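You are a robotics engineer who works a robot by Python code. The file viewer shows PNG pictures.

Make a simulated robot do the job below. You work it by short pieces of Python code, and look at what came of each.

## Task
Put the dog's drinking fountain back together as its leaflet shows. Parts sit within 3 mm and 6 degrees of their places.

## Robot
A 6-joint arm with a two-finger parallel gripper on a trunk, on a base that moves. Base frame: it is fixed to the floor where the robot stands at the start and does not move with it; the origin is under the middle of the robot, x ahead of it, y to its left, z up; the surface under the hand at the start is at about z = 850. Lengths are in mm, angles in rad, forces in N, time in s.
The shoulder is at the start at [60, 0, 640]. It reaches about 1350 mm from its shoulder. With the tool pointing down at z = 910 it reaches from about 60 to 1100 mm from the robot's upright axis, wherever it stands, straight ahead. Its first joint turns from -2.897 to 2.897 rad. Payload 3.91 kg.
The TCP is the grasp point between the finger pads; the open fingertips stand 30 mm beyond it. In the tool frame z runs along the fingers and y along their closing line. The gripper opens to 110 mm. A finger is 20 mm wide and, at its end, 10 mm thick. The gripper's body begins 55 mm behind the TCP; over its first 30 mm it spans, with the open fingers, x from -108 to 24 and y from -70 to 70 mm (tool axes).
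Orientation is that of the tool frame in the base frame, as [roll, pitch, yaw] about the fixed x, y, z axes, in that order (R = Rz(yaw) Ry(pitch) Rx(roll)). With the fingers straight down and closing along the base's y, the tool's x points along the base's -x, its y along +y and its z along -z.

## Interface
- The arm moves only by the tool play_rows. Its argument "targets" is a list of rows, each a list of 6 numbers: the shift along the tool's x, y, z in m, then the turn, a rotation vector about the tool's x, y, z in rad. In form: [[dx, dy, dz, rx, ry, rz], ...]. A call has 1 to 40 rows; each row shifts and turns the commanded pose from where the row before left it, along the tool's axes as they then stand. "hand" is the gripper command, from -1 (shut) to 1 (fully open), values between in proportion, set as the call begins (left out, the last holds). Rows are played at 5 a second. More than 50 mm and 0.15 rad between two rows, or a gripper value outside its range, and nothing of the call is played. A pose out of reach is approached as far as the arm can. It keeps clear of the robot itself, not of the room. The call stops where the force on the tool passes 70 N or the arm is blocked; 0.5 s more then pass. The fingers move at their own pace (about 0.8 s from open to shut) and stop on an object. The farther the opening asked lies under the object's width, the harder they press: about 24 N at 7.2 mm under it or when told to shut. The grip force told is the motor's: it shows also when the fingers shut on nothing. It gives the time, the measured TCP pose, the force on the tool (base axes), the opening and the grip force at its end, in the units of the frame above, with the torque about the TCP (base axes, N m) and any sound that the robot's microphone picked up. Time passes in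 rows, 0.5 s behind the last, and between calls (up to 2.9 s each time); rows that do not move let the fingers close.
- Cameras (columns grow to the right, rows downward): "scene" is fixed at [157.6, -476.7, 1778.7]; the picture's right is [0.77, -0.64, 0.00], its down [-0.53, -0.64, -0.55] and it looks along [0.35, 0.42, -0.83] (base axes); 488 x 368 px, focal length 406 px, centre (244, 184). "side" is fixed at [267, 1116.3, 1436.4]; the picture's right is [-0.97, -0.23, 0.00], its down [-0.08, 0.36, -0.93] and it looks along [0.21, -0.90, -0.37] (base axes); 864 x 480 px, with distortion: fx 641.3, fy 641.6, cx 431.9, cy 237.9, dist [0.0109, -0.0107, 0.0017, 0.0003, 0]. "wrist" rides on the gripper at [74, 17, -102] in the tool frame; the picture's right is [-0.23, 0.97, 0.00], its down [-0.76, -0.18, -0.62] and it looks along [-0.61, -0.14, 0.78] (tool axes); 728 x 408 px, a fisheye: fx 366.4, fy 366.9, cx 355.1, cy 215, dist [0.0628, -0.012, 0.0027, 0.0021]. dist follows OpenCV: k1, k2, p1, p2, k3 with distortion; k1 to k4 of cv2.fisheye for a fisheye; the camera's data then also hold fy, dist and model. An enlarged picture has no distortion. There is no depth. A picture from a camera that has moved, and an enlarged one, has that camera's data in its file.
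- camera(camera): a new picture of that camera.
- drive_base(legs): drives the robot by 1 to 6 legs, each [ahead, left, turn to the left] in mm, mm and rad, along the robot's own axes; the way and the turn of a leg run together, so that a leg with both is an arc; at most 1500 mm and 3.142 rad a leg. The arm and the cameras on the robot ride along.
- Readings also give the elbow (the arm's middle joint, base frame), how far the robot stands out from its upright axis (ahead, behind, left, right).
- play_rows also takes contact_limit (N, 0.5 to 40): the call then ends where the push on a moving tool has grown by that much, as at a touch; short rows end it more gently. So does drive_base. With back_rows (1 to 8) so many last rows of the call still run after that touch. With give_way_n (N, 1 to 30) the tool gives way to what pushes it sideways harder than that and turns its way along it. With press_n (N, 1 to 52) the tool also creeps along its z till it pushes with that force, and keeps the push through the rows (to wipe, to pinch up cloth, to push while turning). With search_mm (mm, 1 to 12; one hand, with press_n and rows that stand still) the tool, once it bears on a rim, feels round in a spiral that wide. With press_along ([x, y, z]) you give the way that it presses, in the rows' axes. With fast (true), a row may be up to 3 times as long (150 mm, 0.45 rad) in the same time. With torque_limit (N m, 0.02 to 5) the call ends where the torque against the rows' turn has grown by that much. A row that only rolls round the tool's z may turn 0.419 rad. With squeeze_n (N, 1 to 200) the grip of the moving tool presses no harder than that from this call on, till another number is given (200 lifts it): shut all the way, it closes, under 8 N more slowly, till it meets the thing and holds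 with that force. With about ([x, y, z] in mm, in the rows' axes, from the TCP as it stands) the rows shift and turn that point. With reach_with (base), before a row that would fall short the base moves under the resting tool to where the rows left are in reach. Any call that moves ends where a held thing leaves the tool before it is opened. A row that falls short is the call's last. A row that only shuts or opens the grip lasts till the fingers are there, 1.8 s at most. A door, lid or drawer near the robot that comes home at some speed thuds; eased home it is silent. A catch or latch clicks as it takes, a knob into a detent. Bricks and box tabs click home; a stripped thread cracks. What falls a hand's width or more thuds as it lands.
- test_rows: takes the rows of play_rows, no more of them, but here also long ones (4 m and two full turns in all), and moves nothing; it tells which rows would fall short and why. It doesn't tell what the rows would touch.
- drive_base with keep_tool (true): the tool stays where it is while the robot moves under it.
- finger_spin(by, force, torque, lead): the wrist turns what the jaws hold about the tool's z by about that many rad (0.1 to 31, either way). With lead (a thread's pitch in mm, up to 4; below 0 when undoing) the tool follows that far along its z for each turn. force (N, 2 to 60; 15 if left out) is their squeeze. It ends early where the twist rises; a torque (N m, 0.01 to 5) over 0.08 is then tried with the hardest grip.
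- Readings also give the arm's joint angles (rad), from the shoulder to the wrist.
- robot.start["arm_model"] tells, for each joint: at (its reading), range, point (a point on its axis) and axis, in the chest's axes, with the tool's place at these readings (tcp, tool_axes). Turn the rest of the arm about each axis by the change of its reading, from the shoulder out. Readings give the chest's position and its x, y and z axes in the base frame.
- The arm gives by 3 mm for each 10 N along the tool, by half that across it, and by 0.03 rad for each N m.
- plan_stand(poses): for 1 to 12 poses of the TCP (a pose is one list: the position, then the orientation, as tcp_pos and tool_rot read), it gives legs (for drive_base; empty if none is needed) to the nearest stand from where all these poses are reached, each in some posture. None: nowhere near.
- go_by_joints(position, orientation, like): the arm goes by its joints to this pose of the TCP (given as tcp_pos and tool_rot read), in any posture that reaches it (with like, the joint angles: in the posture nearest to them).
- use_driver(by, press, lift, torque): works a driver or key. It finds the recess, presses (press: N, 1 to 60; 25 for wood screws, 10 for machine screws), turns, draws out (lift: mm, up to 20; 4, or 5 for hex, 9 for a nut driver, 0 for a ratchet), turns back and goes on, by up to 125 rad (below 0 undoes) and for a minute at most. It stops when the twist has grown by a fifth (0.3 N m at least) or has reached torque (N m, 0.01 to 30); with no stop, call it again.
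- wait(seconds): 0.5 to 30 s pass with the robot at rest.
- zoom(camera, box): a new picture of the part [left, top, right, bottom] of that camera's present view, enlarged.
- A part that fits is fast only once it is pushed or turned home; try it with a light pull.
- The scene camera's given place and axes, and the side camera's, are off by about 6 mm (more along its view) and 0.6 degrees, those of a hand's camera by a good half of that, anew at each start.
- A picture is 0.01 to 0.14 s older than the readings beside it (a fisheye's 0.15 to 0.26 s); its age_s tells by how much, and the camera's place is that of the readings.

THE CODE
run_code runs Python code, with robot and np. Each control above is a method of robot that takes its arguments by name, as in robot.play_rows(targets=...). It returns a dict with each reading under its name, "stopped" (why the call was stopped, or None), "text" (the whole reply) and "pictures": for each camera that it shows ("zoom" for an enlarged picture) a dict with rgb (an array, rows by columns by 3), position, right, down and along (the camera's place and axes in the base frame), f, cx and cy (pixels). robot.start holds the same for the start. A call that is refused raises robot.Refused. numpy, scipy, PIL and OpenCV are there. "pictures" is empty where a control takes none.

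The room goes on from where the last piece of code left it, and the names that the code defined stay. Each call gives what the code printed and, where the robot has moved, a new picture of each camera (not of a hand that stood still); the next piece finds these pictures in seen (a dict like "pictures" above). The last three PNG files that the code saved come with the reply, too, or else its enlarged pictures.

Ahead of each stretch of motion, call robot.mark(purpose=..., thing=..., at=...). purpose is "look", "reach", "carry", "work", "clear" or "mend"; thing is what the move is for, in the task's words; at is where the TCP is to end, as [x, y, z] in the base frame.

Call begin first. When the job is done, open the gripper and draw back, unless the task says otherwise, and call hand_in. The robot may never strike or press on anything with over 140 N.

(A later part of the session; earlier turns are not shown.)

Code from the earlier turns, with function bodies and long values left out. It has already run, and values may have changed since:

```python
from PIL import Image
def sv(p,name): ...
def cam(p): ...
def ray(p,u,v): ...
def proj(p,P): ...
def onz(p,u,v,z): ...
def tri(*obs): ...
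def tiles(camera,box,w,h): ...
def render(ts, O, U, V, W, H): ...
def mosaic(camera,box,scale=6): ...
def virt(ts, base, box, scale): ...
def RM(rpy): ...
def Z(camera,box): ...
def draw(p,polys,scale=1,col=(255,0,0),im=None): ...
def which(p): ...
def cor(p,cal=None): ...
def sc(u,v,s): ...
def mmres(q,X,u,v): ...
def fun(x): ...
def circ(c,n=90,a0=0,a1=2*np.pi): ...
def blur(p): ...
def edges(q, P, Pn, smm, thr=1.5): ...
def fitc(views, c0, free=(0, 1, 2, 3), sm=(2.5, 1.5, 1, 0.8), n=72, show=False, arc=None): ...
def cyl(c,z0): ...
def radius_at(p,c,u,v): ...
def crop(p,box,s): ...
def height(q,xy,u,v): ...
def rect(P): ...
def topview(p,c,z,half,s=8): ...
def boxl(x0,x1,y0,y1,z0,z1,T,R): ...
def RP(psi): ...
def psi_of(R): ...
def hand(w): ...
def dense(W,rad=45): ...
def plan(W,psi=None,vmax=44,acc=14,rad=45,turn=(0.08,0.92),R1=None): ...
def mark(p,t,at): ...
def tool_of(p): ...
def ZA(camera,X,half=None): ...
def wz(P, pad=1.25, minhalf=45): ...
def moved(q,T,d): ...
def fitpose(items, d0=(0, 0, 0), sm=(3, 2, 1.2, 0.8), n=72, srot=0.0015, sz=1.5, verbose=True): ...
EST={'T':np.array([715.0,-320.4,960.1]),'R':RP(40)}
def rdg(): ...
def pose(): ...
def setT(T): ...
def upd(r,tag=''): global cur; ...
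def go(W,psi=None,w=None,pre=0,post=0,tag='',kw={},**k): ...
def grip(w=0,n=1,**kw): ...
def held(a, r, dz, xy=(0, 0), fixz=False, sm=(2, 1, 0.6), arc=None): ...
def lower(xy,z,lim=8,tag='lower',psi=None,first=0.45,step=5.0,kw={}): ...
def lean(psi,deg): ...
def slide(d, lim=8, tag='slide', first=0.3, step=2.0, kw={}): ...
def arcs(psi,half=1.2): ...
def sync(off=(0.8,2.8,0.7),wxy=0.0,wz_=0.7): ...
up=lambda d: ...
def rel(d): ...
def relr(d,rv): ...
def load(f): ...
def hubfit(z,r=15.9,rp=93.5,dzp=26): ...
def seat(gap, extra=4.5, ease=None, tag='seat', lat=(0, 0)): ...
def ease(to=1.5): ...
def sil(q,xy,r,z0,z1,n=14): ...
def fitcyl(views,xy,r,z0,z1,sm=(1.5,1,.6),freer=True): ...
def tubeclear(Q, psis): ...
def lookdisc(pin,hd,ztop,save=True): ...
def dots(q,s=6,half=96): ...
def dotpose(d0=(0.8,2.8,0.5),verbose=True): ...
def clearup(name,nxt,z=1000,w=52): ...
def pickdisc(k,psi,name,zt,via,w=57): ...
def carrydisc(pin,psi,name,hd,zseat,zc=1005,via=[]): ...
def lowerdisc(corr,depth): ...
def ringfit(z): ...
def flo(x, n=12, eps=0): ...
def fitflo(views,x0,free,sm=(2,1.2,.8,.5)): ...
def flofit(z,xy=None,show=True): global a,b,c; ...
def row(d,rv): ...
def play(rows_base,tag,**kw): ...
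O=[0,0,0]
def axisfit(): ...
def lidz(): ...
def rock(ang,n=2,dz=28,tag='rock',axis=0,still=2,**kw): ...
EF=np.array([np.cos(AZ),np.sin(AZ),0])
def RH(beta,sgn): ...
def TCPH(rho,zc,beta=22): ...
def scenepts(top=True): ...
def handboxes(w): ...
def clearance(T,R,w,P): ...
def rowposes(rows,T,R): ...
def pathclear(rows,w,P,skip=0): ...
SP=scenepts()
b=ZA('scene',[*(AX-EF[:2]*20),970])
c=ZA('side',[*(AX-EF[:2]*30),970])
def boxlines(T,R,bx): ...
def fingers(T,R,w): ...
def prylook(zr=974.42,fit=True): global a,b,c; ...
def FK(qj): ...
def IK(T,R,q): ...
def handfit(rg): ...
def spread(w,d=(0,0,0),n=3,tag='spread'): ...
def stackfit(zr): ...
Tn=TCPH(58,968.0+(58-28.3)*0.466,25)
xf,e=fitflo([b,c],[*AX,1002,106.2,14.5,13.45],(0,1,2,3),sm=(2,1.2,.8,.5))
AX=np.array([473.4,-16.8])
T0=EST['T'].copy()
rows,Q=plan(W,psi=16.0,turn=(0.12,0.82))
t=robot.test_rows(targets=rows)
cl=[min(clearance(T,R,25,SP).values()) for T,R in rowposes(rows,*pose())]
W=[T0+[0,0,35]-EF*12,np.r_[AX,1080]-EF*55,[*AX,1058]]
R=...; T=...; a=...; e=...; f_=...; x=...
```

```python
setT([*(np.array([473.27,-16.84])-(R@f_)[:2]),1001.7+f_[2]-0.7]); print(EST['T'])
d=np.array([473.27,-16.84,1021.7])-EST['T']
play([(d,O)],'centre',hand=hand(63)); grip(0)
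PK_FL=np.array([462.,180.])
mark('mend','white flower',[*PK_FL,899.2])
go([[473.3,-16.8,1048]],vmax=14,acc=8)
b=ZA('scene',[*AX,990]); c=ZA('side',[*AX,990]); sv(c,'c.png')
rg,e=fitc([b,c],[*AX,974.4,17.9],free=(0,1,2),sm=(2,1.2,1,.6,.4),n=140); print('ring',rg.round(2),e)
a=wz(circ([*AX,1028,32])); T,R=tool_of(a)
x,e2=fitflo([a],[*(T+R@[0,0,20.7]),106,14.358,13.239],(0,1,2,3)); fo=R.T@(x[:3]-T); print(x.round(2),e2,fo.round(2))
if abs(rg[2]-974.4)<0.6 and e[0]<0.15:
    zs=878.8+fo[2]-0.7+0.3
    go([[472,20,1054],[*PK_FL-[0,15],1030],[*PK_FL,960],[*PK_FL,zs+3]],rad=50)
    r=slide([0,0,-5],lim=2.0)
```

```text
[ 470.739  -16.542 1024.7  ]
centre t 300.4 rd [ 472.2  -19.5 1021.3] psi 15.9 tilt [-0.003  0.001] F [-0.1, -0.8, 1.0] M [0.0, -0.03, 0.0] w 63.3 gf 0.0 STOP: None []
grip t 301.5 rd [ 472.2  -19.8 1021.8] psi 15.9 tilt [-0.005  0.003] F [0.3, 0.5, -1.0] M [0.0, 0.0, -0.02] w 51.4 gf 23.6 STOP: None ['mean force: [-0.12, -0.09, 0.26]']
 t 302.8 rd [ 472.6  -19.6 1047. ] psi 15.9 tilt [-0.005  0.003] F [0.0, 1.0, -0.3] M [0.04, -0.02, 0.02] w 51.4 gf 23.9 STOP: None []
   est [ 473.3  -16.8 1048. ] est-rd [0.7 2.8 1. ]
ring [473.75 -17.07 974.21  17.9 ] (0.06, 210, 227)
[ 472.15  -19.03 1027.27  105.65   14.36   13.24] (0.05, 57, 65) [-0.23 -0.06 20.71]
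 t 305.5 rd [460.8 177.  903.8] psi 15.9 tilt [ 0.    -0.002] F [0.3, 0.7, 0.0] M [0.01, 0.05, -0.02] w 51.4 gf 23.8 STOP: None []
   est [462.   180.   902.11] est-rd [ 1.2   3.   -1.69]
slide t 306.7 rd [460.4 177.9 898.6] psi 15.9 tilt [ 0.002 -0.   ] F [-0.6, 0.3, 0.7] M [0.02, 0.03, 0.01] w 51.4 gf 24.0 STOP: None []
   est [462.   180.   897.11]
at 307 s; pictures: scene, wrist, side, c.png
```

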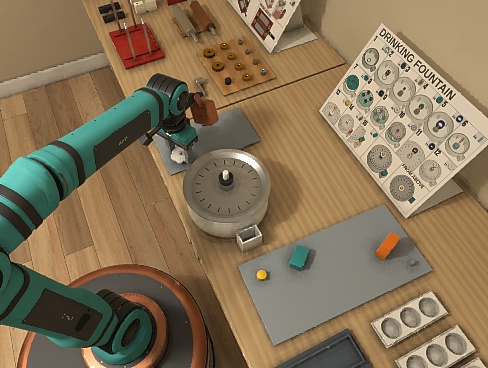

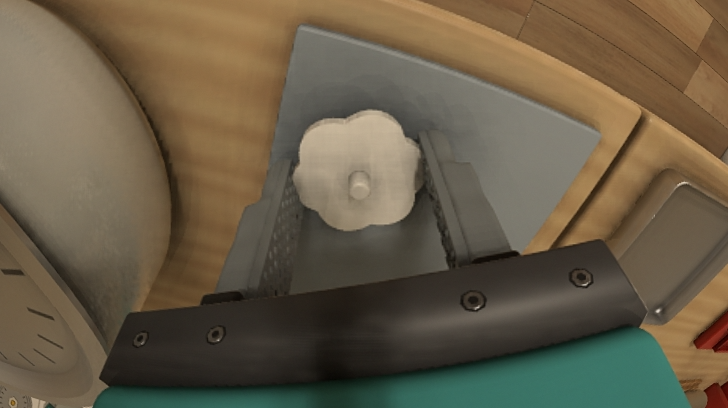

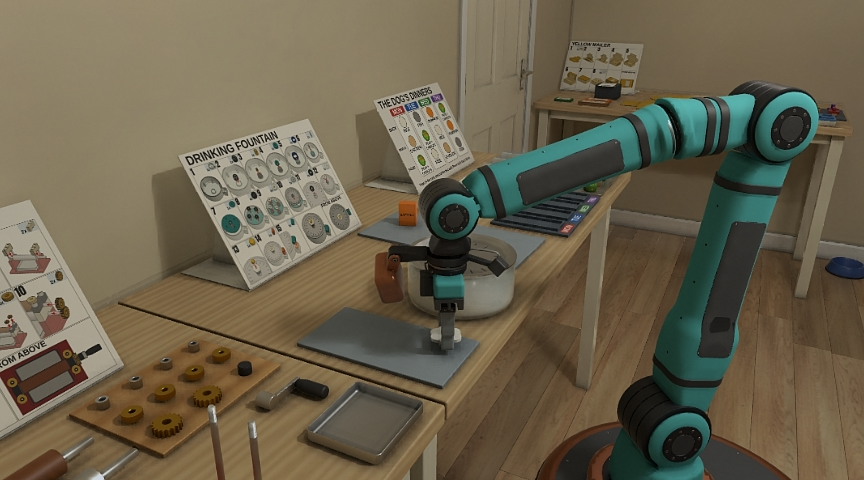

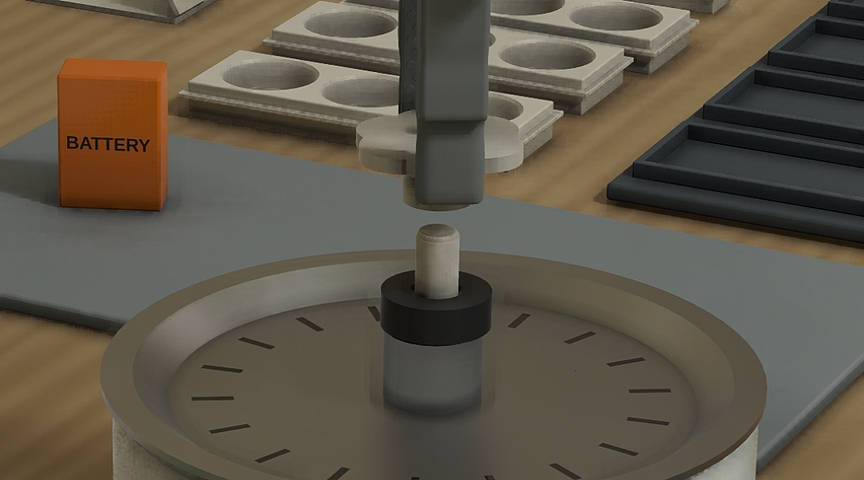

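```python
setT([462,180.5,899.0])
RG2=np.array([473.7,-17.05])
mark('mend','tube',[*RG2,994.0])
go([[*PK_FL,960],[*(PK_FL-[0,12]),1040],[RG2[0],RG2[1]+25,1052],[*RG2,1040],[*RG2,994.0]],w=66,pre=2,post=1,rad=40)
a=wz(circ([*RG2,974.3,24])); ro,e=held(a,17.87,20.4); print('ring in tool',ro,e); sv(a,'a.png')
b=ZA('scene',[*PK_FL,880]); c=ZA('side',[*PK_FL,880])
FLP,e=fitflo([b,c],[*PK_FL,878.8,105.7,14.5,13.45],(0,1,2,3),sm=(3,2,1.2,.8,.5)); print('parked flower',FLP.round(2),e)
Image.fromarray(draw(cor(c),[flo(FLP)])).save('c.png')
```

```text
t 310.4 rd [473.3 -21.  990.4] psi 15.9 tilt [ 0.    -0.001] F [0.2, -0.1, -0.3] M [0.02, -0.04, 0.0] w 66.2 gf 0.1 STOP: None []
   est [473.7  -17.05 994.  ] est-rd [0.4  3.95 3.6 ]
ring in tool [-0.305  0.672 18.353] (0.02, 59, 60)
parked flower [462.79 178.24 878.85 105.4   14.5   13.45] (0.09, 96, 105)
at 310 s; pictures: scene, wrist, side, a.png, c.png
```

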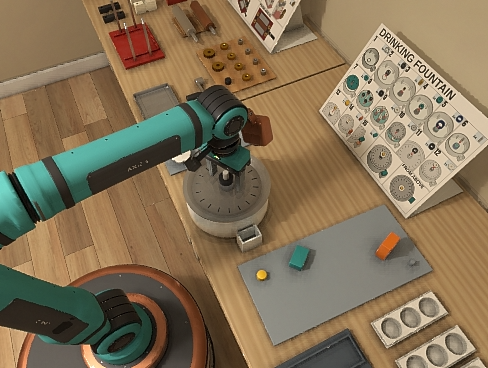

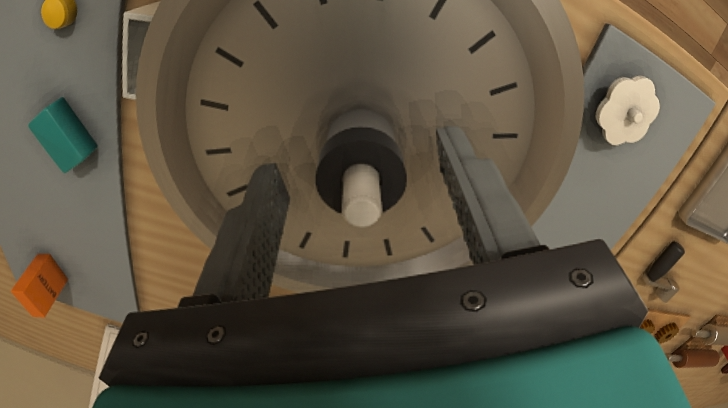

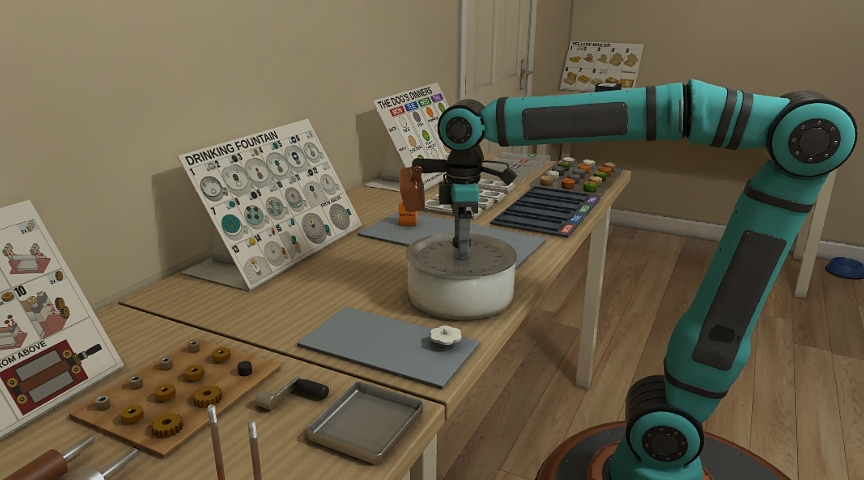

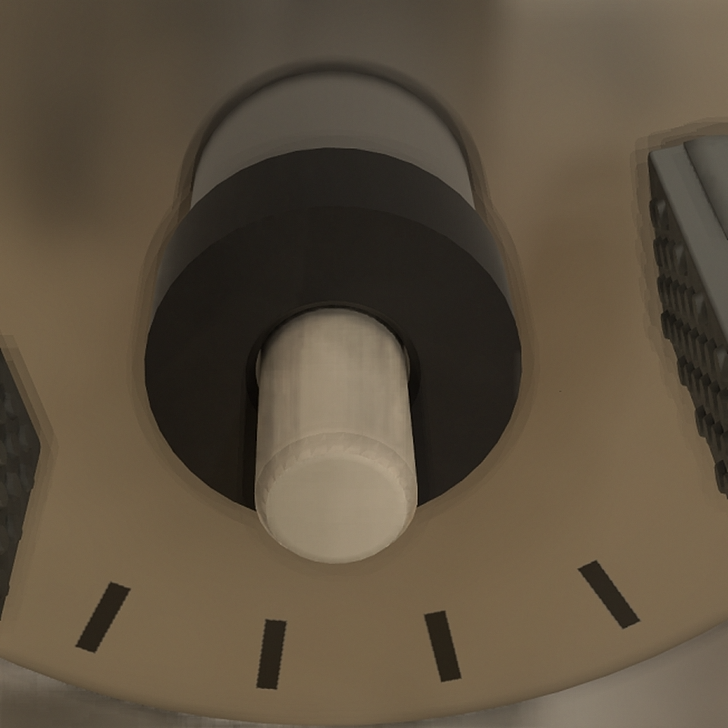

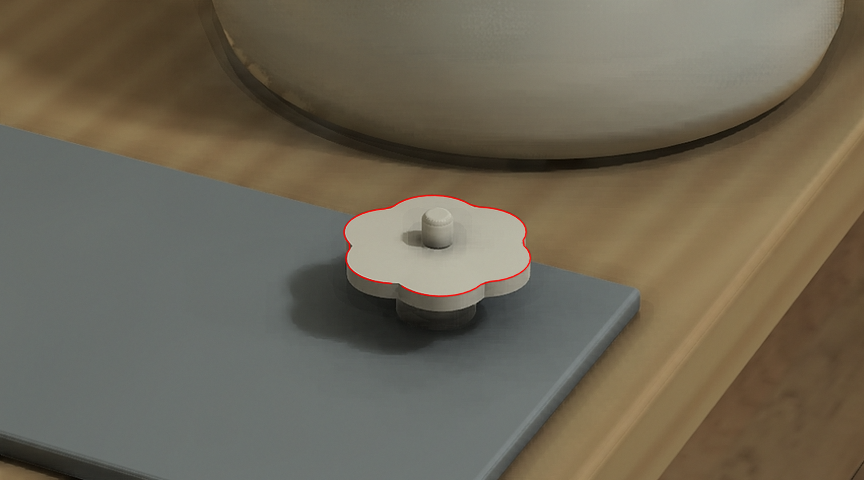

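```python
setT([473.6,-17.75,991.7])
play([([0,0.6,1.6],O)],'centre',hand=hand(43)); grip(0)
r=play([([0,0,-2.3],O)]*3+[(O,O)]*2,'push via ring')
```

```text
centre t 311.2 rd [472.8 -20.  992.5] psi 15.9 tilt [-0.001 -0.001] F [-0.1, 0.3, 0.0] M [0.02, 0.01, -0.02] w 43.2 gf 0.0 STOP: None []
grip t 311.8 rd [473.  -19.5 992.6] psi 15.9 tilt [-0.001 -0.001] F [0.4, -0.4, -0.3] M [-0.03, -0.02, 0.0] w 33.7 gf 24.0 STOP: None ['mean force: [-0.22, -0.05, -0.02]']
push via ring t 313.0 rd [472.6 -19.9 994. ] psi 15.9 tilt [ 0.    -0.002] F [-0.2, -0.5, 18.0] M [-0.02, 0.03, -0.02] w 33.7 gf 23.6 STOP: None ['mean force: [0.33, -0.55, 15.95]', 'heard: snap']
at 313 s; pictures: scene, wrist, side
```

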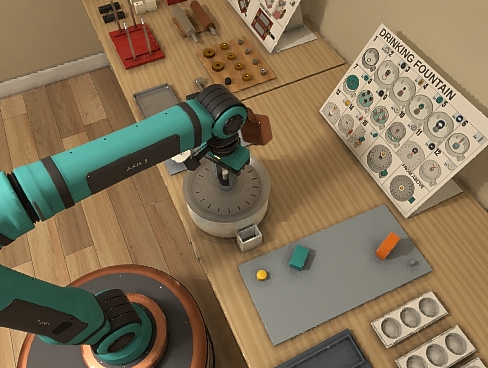

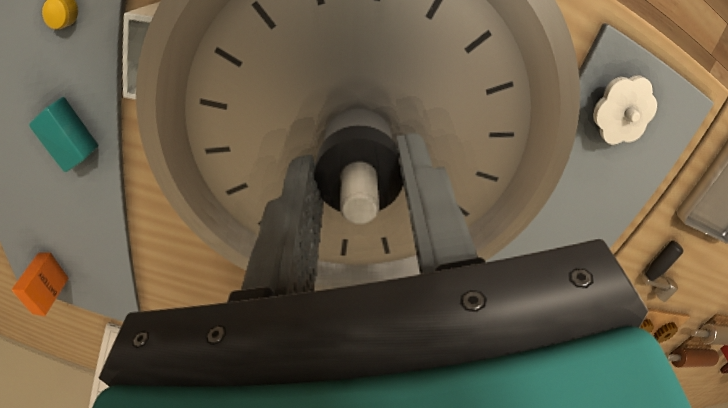

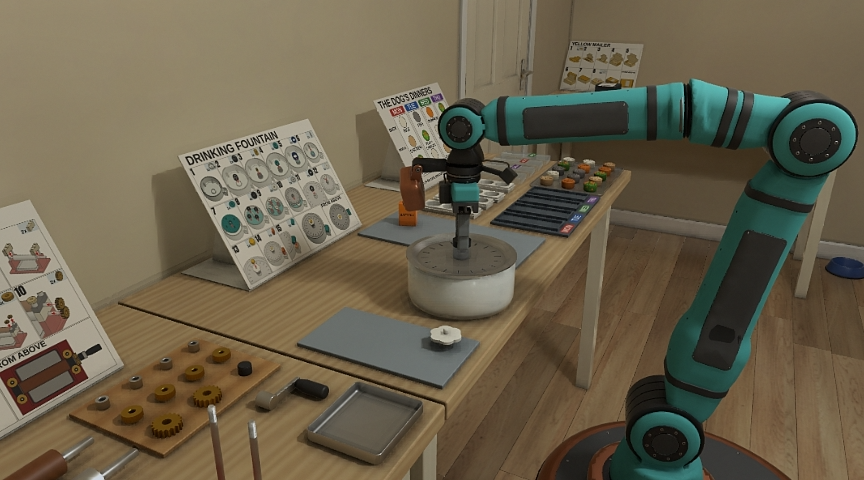

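```python
r=play([([-0.08,0,2.7],O)]*5+[(O,O)]*3,'lift test')
b=ZA('scene',[*AX,980]); c=ZA('side',[*AX,980])
rg,e=fitc([b,c],[*AX,981,17.9],free=(0,1,2),sm=(3,2,1.2,1,.6,.4),n=140); print('ring',rg.round(2),e)
p,e=fitc([b,c],[474.5,-16.7,937.3,85.5],free=(0,1,2),sm=(3,2,1,.6),n=160); print('dish',p.round(2),e)
q=crop(cor(c),(290,110,570,390),4); Image.fromarray(draw(q,[circ(rg),circ(p,200)])).save('c.png')
```

```text
lift test t 314.6 rd [472.3 -19.7 999.9] psi 15.9 tilt [-0.001 -0.001] F [-0.1, 0.1, -0.3] M [-0.01, 0.01, -0.02] w 33.7 gf 24.2 STOP: None ['mean force: [-0.13, -0.06, -0.01]']
ring [473.26 -16.46 981.34  17.9 ] (0.14, 151, 214)
dish [473.98 -17.04 937.26  85.5 ] (0.13, 169, 202)
at 315 s; pictures: scene, wrist, side, c.png
```

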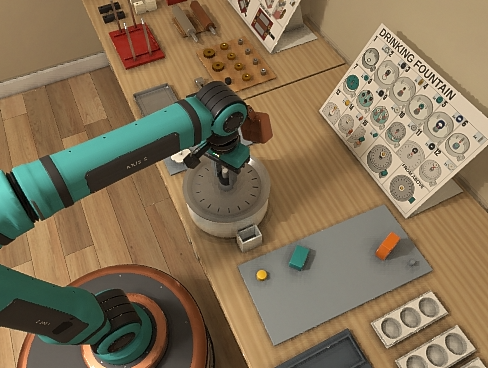

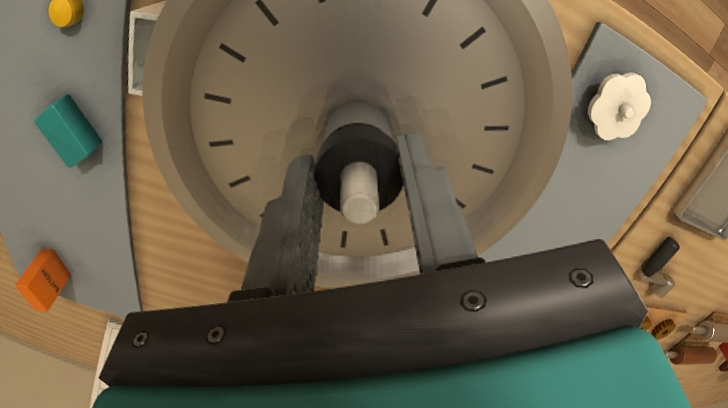

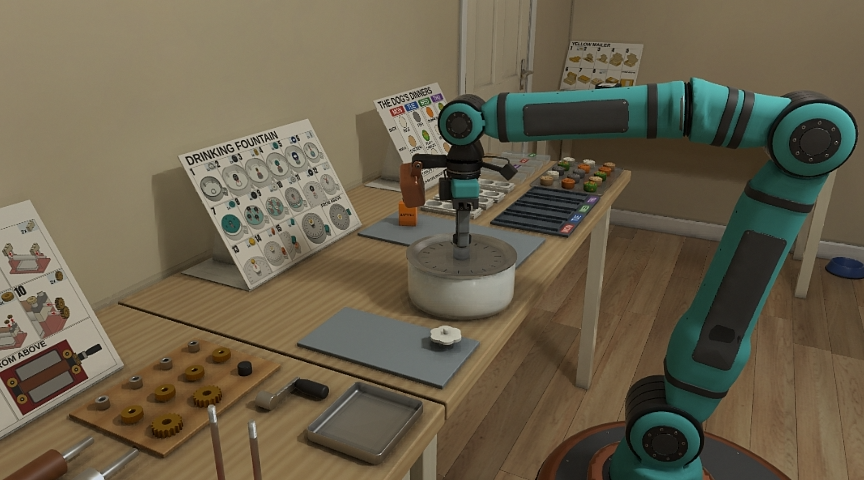

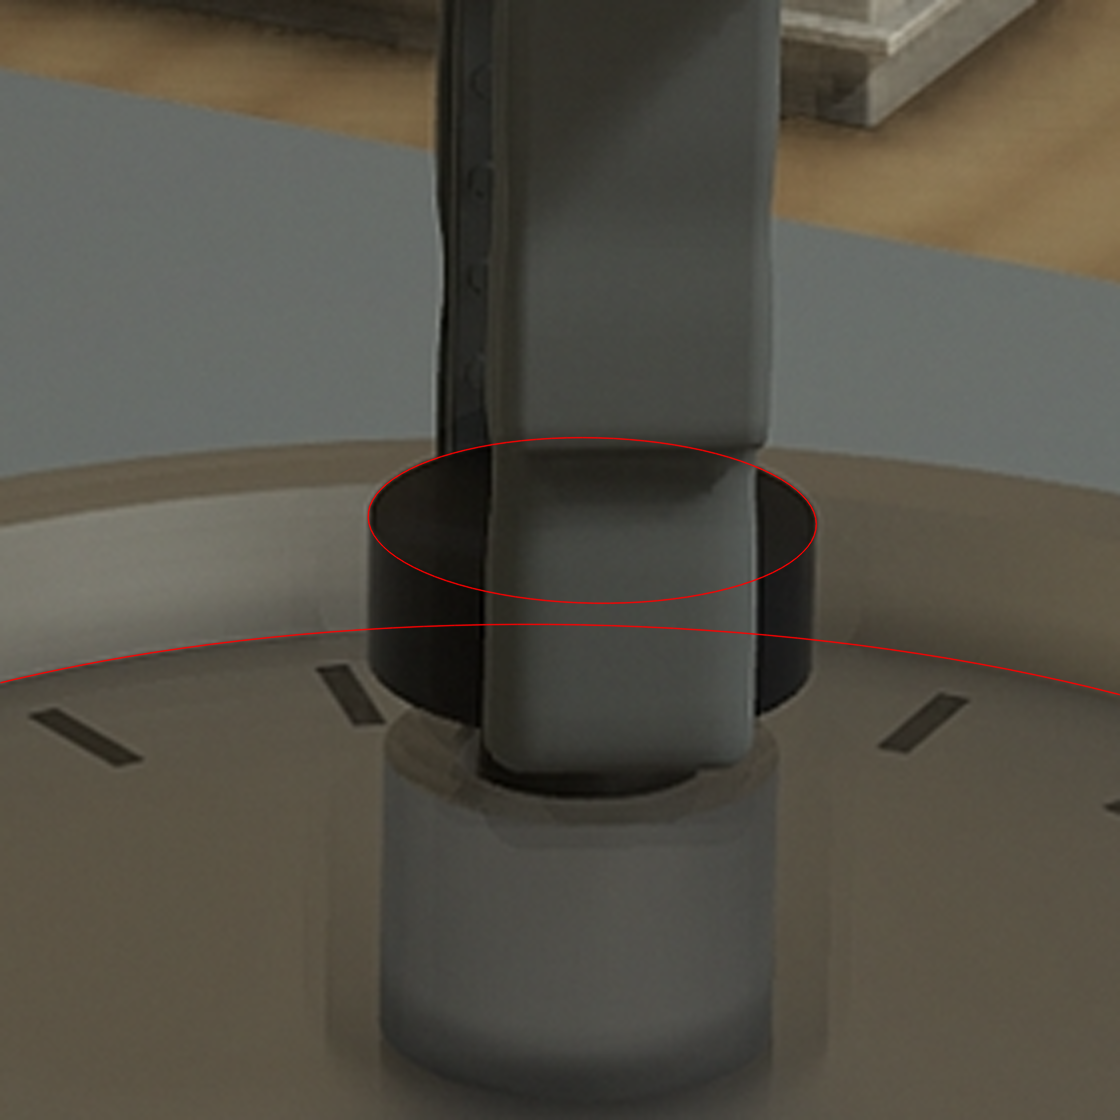

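```python
mark('mend','tube',[473.5,-16.8,993.3])
r=play([([0.05,-0.1,-2.45],O)]*3+[(O,O)]*2,'set tube')
def ringonly(z=974.3,show=True):
    global b,c
    b=ZA('scene',[*AX,985]); c=ZA('side',[*AX,985])
    rg,e=fitc([b,c],[*AX,z,17.9],free=(0,1,2),sm=(2,1.2,1,.6,.4),n=140); print('ring',rg.round(2),e)
    return rg
rg=ringonly()
print('tube',fitcyl([b],AX,6.95,980,991,sm=(1,.6,.4)))
Image.fromarray(draw(cor(b),[circ(rg)],2)).save('b.png')
```

```text
set tube t 315.7 rd [472.  -20.3 993.2] psi 15.9 tilt [-0.001 -0.001] F [0.5, 0.6, 0.8] M [0.0, 0.03, 0.0] w 33.7 gf 24.1 STOP: None ['mean force: [0.03, -0.43, -0.45]']
ring [473.47 -16.95 974.21  17.9 ] (0.13, 163, 224)
tube (array([473.639, -17.006,   7.342]), (0.05, 31))
at 316 s; pictures: scene, wrist, side, b.png
```

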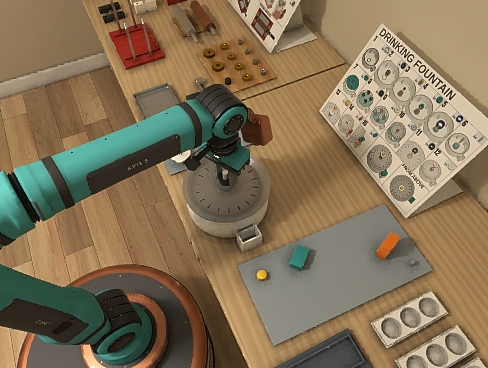

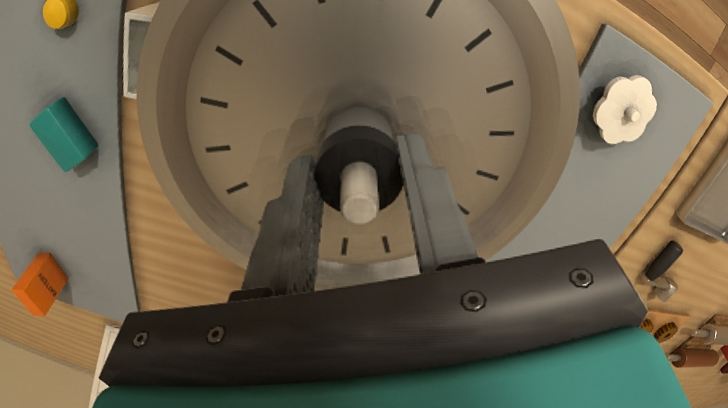

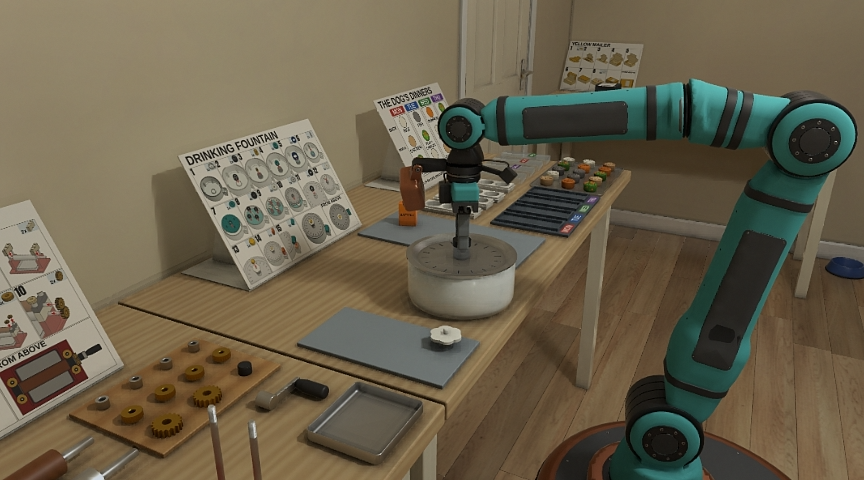

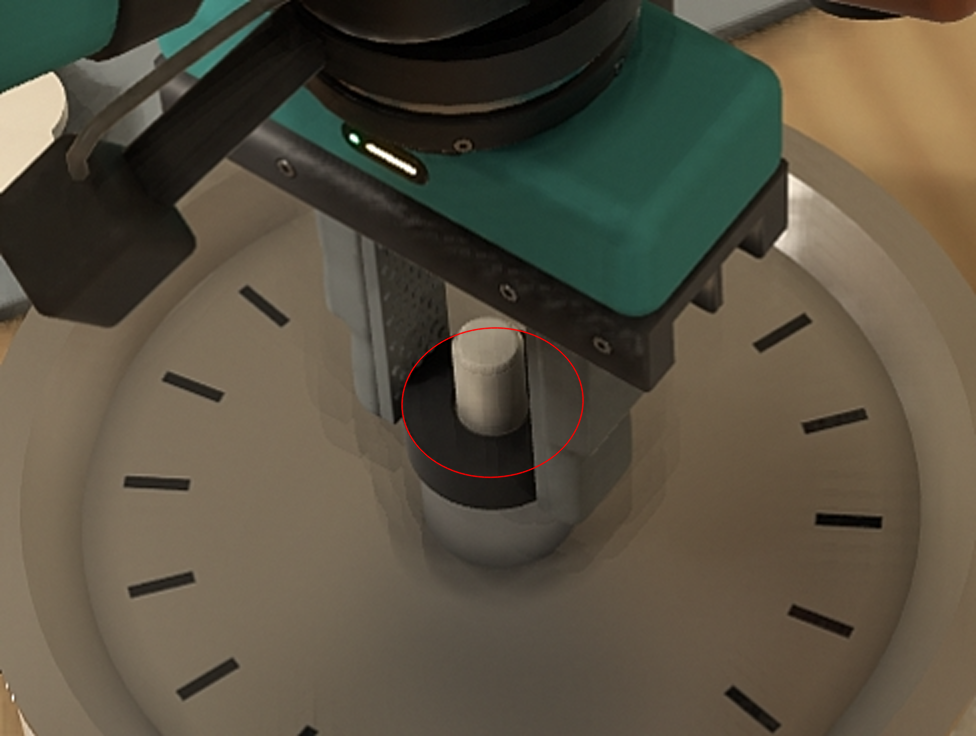

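```python
setT([473.5,-16.9,993.4])
mark('mend','tube',[473.5,-16.9,1022])
go([[473.5,-16.9,1030.5]],w=46,pre=2)
rg=ringonly()
grip(0)
def tipgap(ztop):
    c=ZA('side',[*AX,ztop]); b=ZA('scene',[*AX,ztop]); T,R=pose()
    q=crop(cor(c),(330,140,530,340),5); Image.fromarray(draw(q,fingers(T,R,0)+[circ([*AX,ztop,5.9])])).save('c.png')
    Image.fromarray(draw(cor(b),fingers(T,R,0),2)).save('b.png')
tipgap(994.4)
a=wz(np.r_[circ([*AX,1000,20]),circ([*AX,961,18])]); ro,e=held(a,17.87,57,arc=arcs(16,1.3)); print('ring in tool',ro,e); sv(a,'a.png')
```

```text
t 317.6 rd [ 471.   -18.8 1030.5] psi 15.9 tilt [-0.001 -0.001] F [-0.7, 0.6, -0.1] M [-0.02, -0.03, 0.01] w 45.3 gf 0.0 STOP: None []
   est [ 473.5  -16.9 1030.5] est-rd [2.5 1.9 0. ]
ring [473.35 -16.74 974.3   17.9 ] (0.07, 222, 253)
grip t 318.4 rd [ 471.9  -20.6 1030. ] psi 16.0 tilt [-0.005  0.   ] F [-0.1, -0.4, 0.3] M [0.01, 0.03, 0.0] w 0.0 gf 17.1 STOP: None ['mean force: [0.08, 0.04, -0.08]']
ring in tool [-0.63  -0.067 57.634] (0.01, 72, 72)
at 318 s; pictures: scene, wrist, side, c.png, b.png, a.png
```

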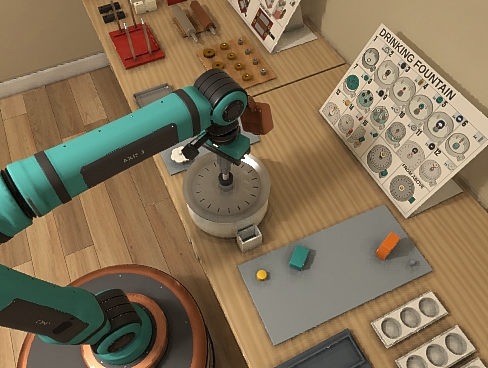

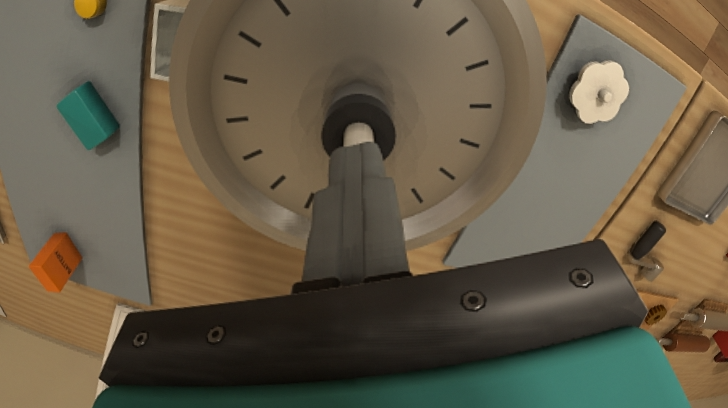

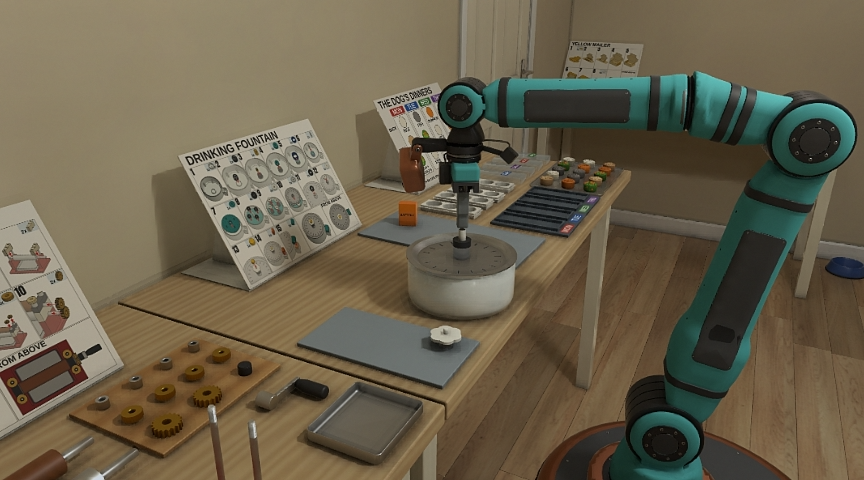

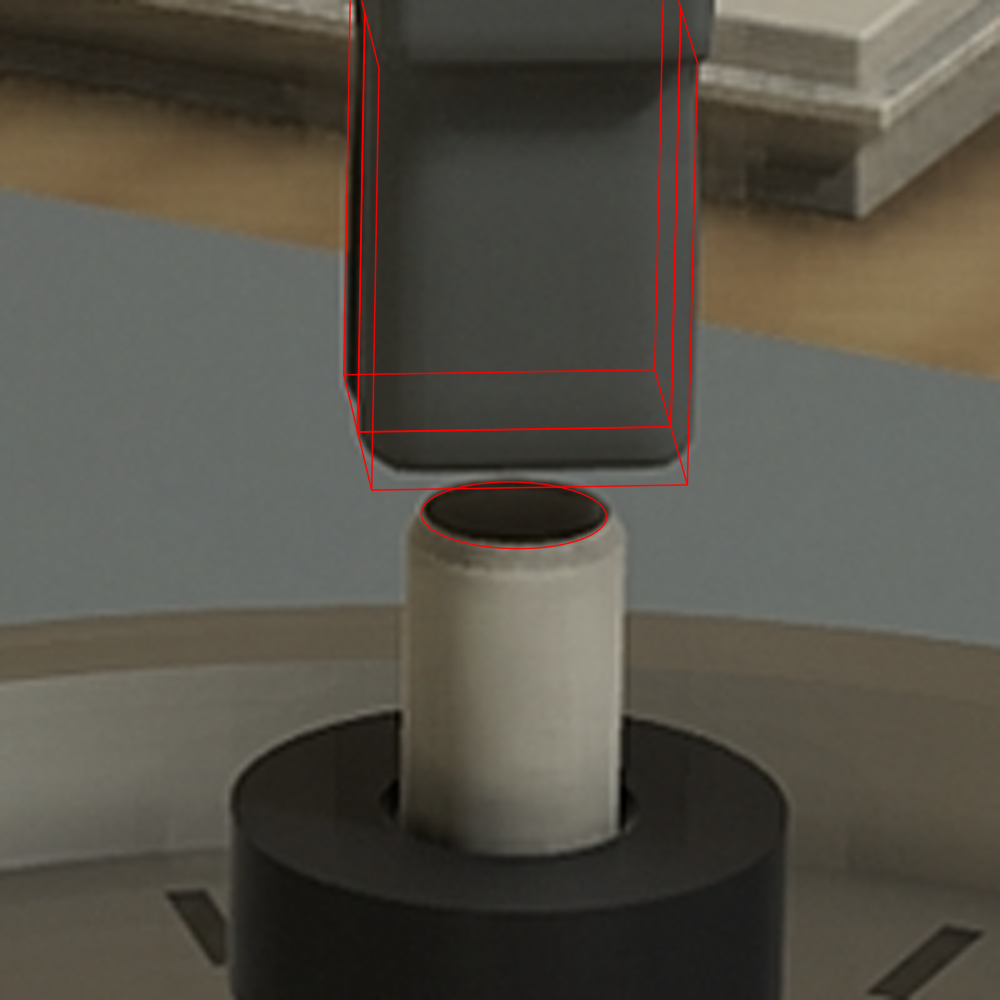

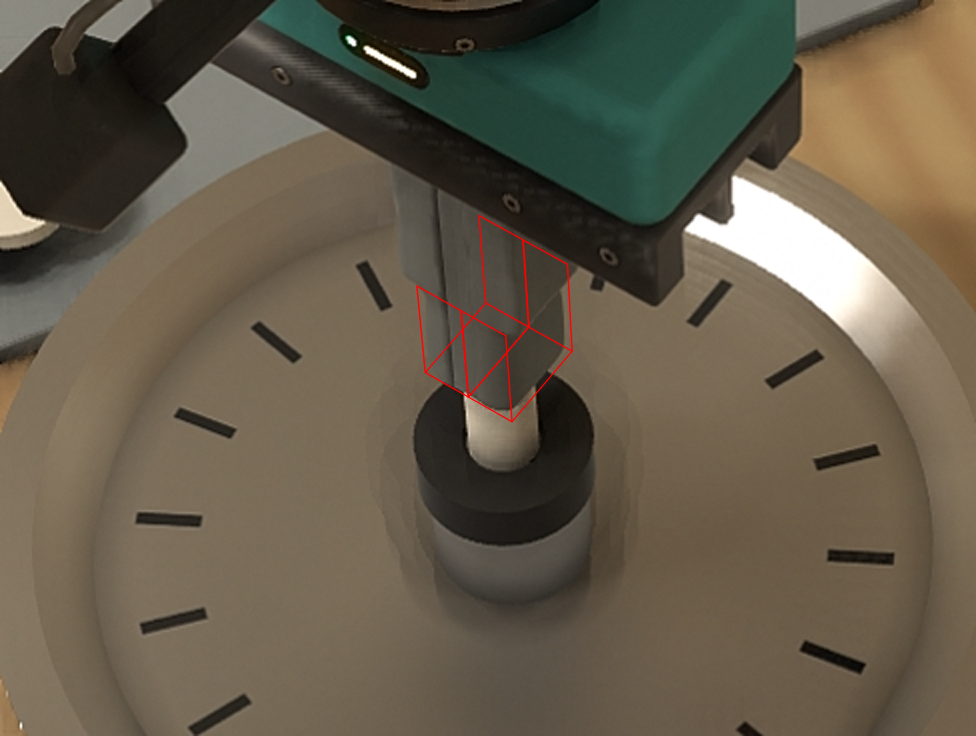

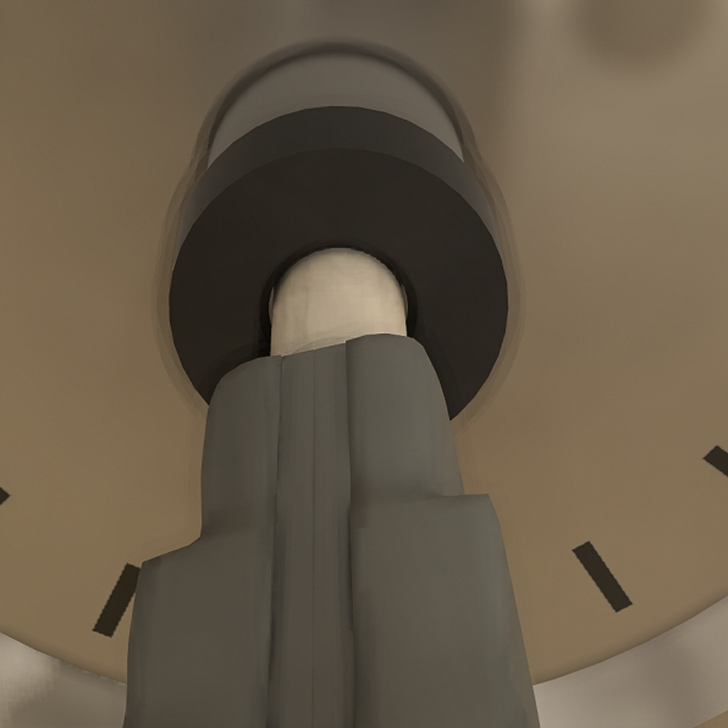

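```python
r=play([([0,0,-1.96],O)]*5+[(O,O)]*2,'press tube')
rg=ringonly()
```

```text
press tube t 319.9 rd [ 471.3  -19.9 1025.7] psi 16.0 tilt [ 0.001 -0.   ] F [0.4, -0.2, 12.5] M [0.03, -0.06, -0.02] w 0.0 gf 17.0 STOP: None ['mean force: [1.06, 0.09, 12.64]', 'heard: snap']
ring [473.2  -16.91 974.37  17.9 ] (0.06, 227, 241)
at 320 s; pictures: scene, wrist, side, 776_zoom.png, 777_zoom.png
```

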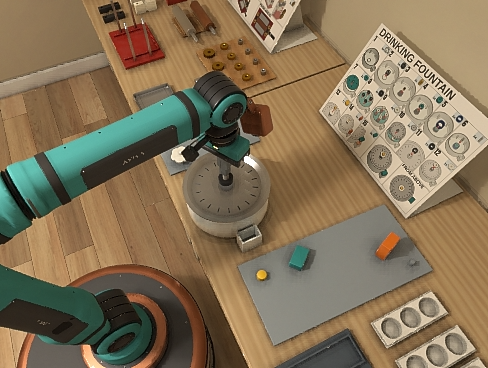

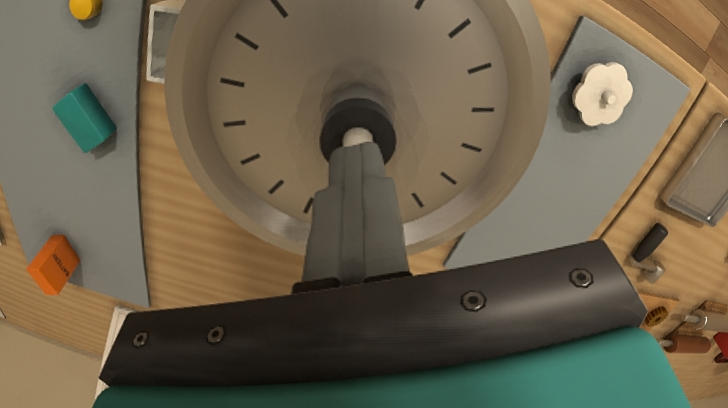

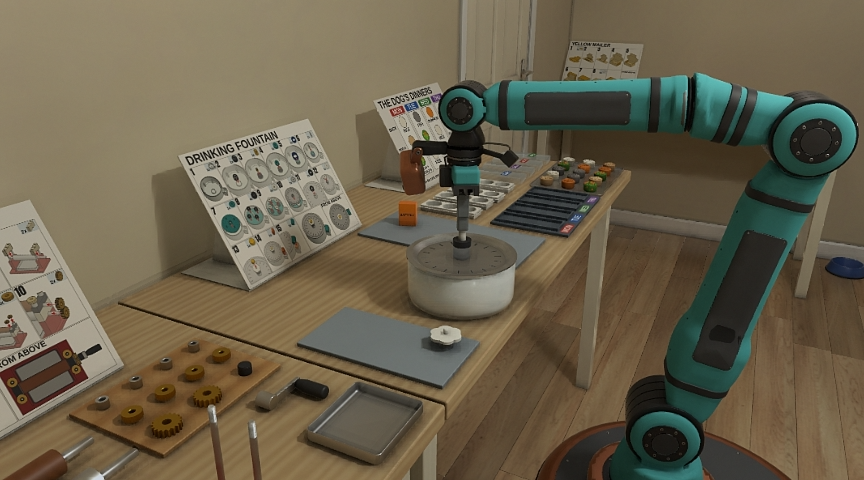

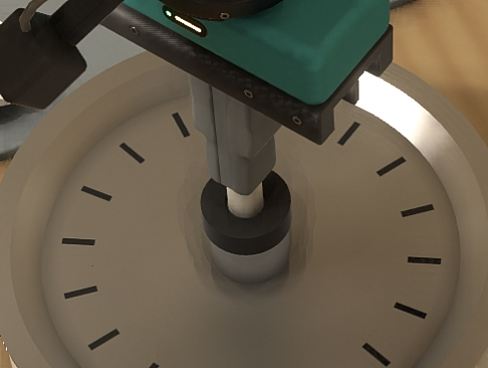

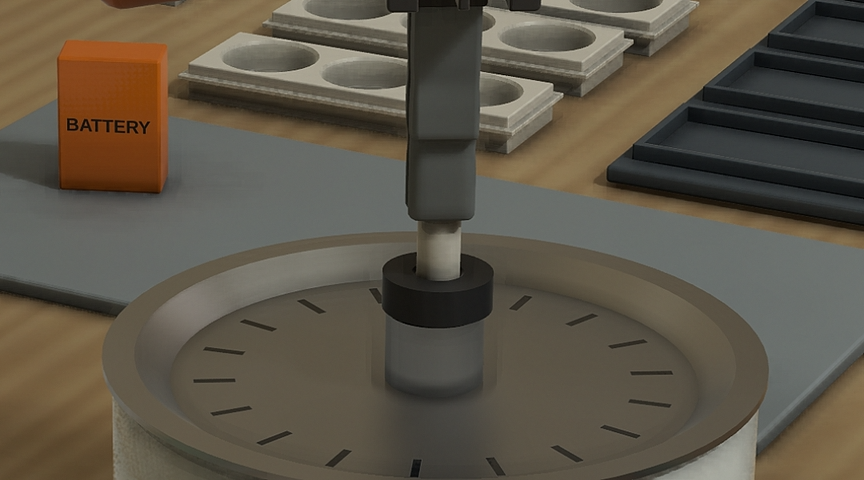

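```python
EST['T']=EST['T']+[-0.5,0,0.3]
mark('clear','tube',[473,-16.9,1042])
go([[EST['T'][0]-0.5,EST['T'][1],1042]],acc=10)
rg=ringonly(); AXN=rg[:2].copy()
mark('reach','white flower',[*FLP[:2],898.8])
go([[470,30,1050],[FLP[0],FLP[1]-12,1020],[*FLP[:2],955],[FLP[0],FLP[1]+0.6,898.8]],w=72,post=1,rad=50,psi=15.6)
a=wz(circ([*FLP[:3],32])); T,R=tool_of(a)
x,e=fitflo([a],[*(T+R@[0,0,20.7]),105.4,14.358,13.239],(0,1,2,3),sm=(3,2,1.2,.8,.5)); f_=R.T@(x[:3]-T); print(x.round(2),e,f_.round(2))
Image.fromarray(draw(cor(a),[flo(x)])).save('a.png')
```

```text
t 321.0 rd [ 470.8  -19.8 1039.9] psi 16.0 tilt [-0.004 -0.002] F [0.0, 1.1, 0.2] M [0.01, -0.01, -0.02] w 0.0 gf 16.7 STOP: None []
   est [ 472.5  -16.9 1042. ] est-rd [1.7 2.9 2.1]
ring [473.45 -16.76 974.4   17.9 ] (0.06, 239, 257)
 t 323.6 rd [461.7 174.7 897. ] psi 15.5 tilt [-0.005 -0.001] F [1.1, -0.5, -1.0] M [0.0, 0.0, 0.0] w 72.3 gf 0.1 STOP: None []
   est [462.79 178.84 898.8 ] est-rd [1.09 4.14 1.8 ]
[460.97 176.51 876.32 105.49  14.36  13.24] (0.04, 68, 72) [ 0.09  2.1  20.92]
at 324 s; pictures: scene, wrist, side, a.png
```

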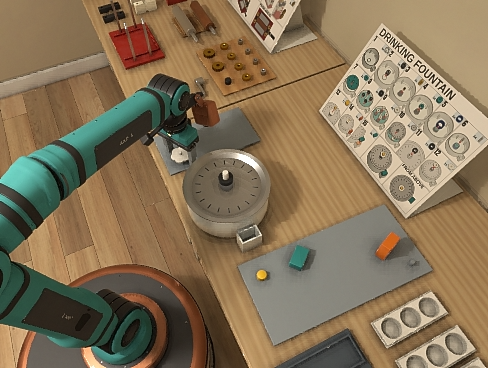

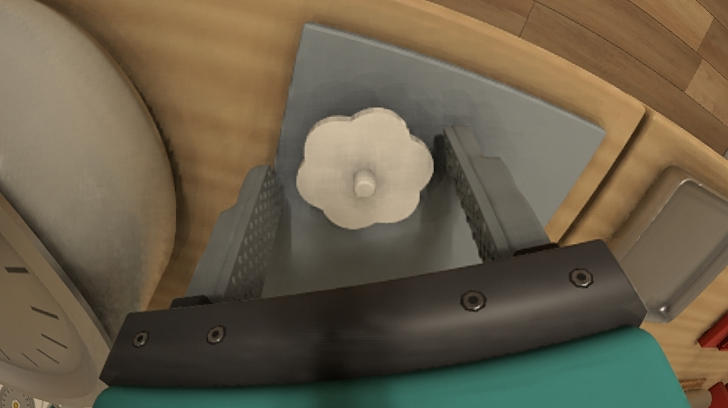

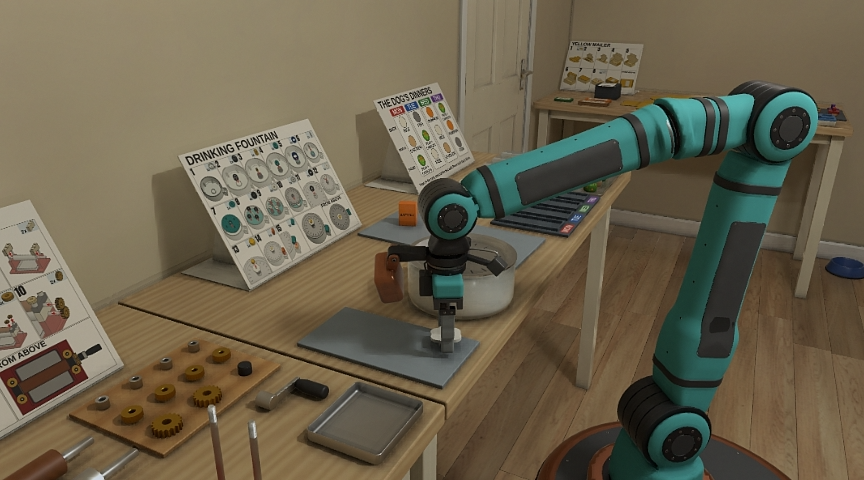

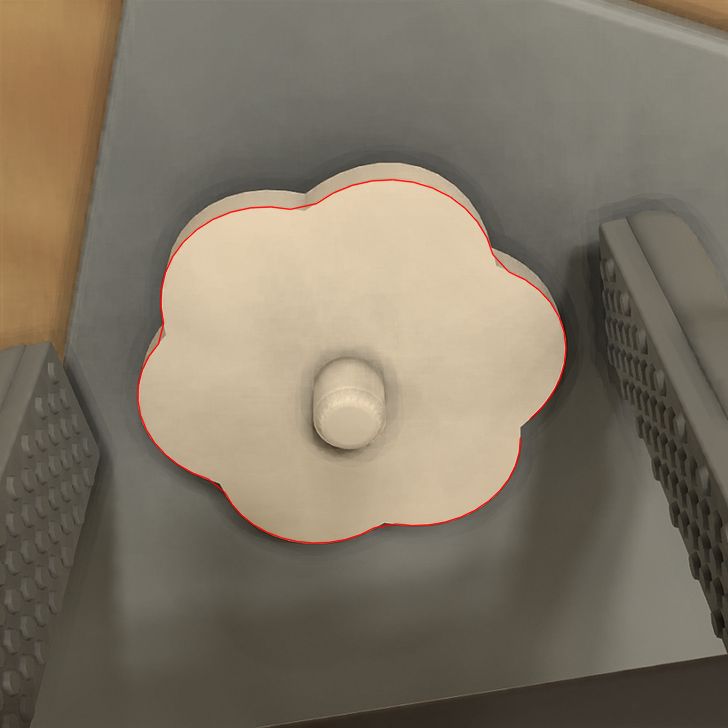

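```python
AX=np.array([473.43,-16.77]); TB=AX.copy()
d=R@np.array([0,1.9,0]); play([(d,O)],'centre',hand=hand(63)); grip(0)
a=wz(circ([*FLP[:3],32])); T,R=tool_of(a)
x,e=fitflo([a],[*(T+R@[0,0,20.8]),105.4,14.358,13.239],(0,1,2,3)); fo=R.T@(x[:3]-T); print(x.round(2),e,fo.round(2))
setT([*(FLP[:2]-(R@fo)[:2]),878.85+fo[2]-0.7]); print(EST['T'])
PSF=106.2-(x[3]-psi_of(R)); print(PSF)
off=(RP(PSF)@fo)[:2]; zh=1020+fo[2]-0.7
tgt=[*(AX-off),zh]
mark('carry','white flower',[*(AX-off),zh-18])
go([[*FLP[:2],975],[FLP[0]+2,FLP[1]-40,zh+14],[*tgt[:2],zh+18],tgt],psi=PSF,post=2,rad=55)
xf=flofit(1020)
```

```text
centre t 324.3 rd [461.7 177.6 897.4] psi 15.5 tilt [-0.005 -0.001] F [-0.5, 0.4, -0.7] M [0.02, -0.01, 0.0] w 63.2 gf 0.2 STOP: None []
grip t 325.4 rd [461.9 177.3 897.2] psi 15.5 tilt [-0.005  0.001] F [0.3, -0.5, 0.6] M [0.01, 0.0, -0.01] w 51.2 gf 24.0 STOP: None ['mean force: [-0.17, 0.09, 0.02]']
[460.48 178.03 879.28 105.62  14.36  13.24] (0.06, 64, 71) [ 1.11  0.   19.13]
[463.954 178.536 897.285]
16.08727320134436
 t 328.1 rd [ 470.8  -16.3 1038.9] psi 15.9 tilt [-0.001  0.001] F [-0.4, 0.2, -0.1] M [0.01, 0.03, -0.03] w 51.2 gf 23.7 STOP: None ['mean force: [0.64, 0.14, -0.45]']
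   est [ 474.49  -16.47 1038.43] est-rd [ 3.69 -0.17 -0.47]
wrist [ 470.32  -17.5  1022.27  106.12   14.36   13.24] (0.06, 65, 70) in tool [ 1.16  0.04 18.91]
fixed [ 472.55  -17.19 1019.71  106.35   14.36   13.24] (0.28, 51, 96)
scene only [ 471.36  -17.87 1019.71  109.94   14.59   12.67] (0.4, 23, 54)
ring in tool [ 1.09  0.12 64.17] (0.27, 22, 35) base diff [ -0.02   0.18 -45.26]
ring [473.43 -16.81 974.46  17.9 ] (0.06, 195, 213)
at 328 s; pictures: scene, wrist, side, a.png, b.png, c.png
```

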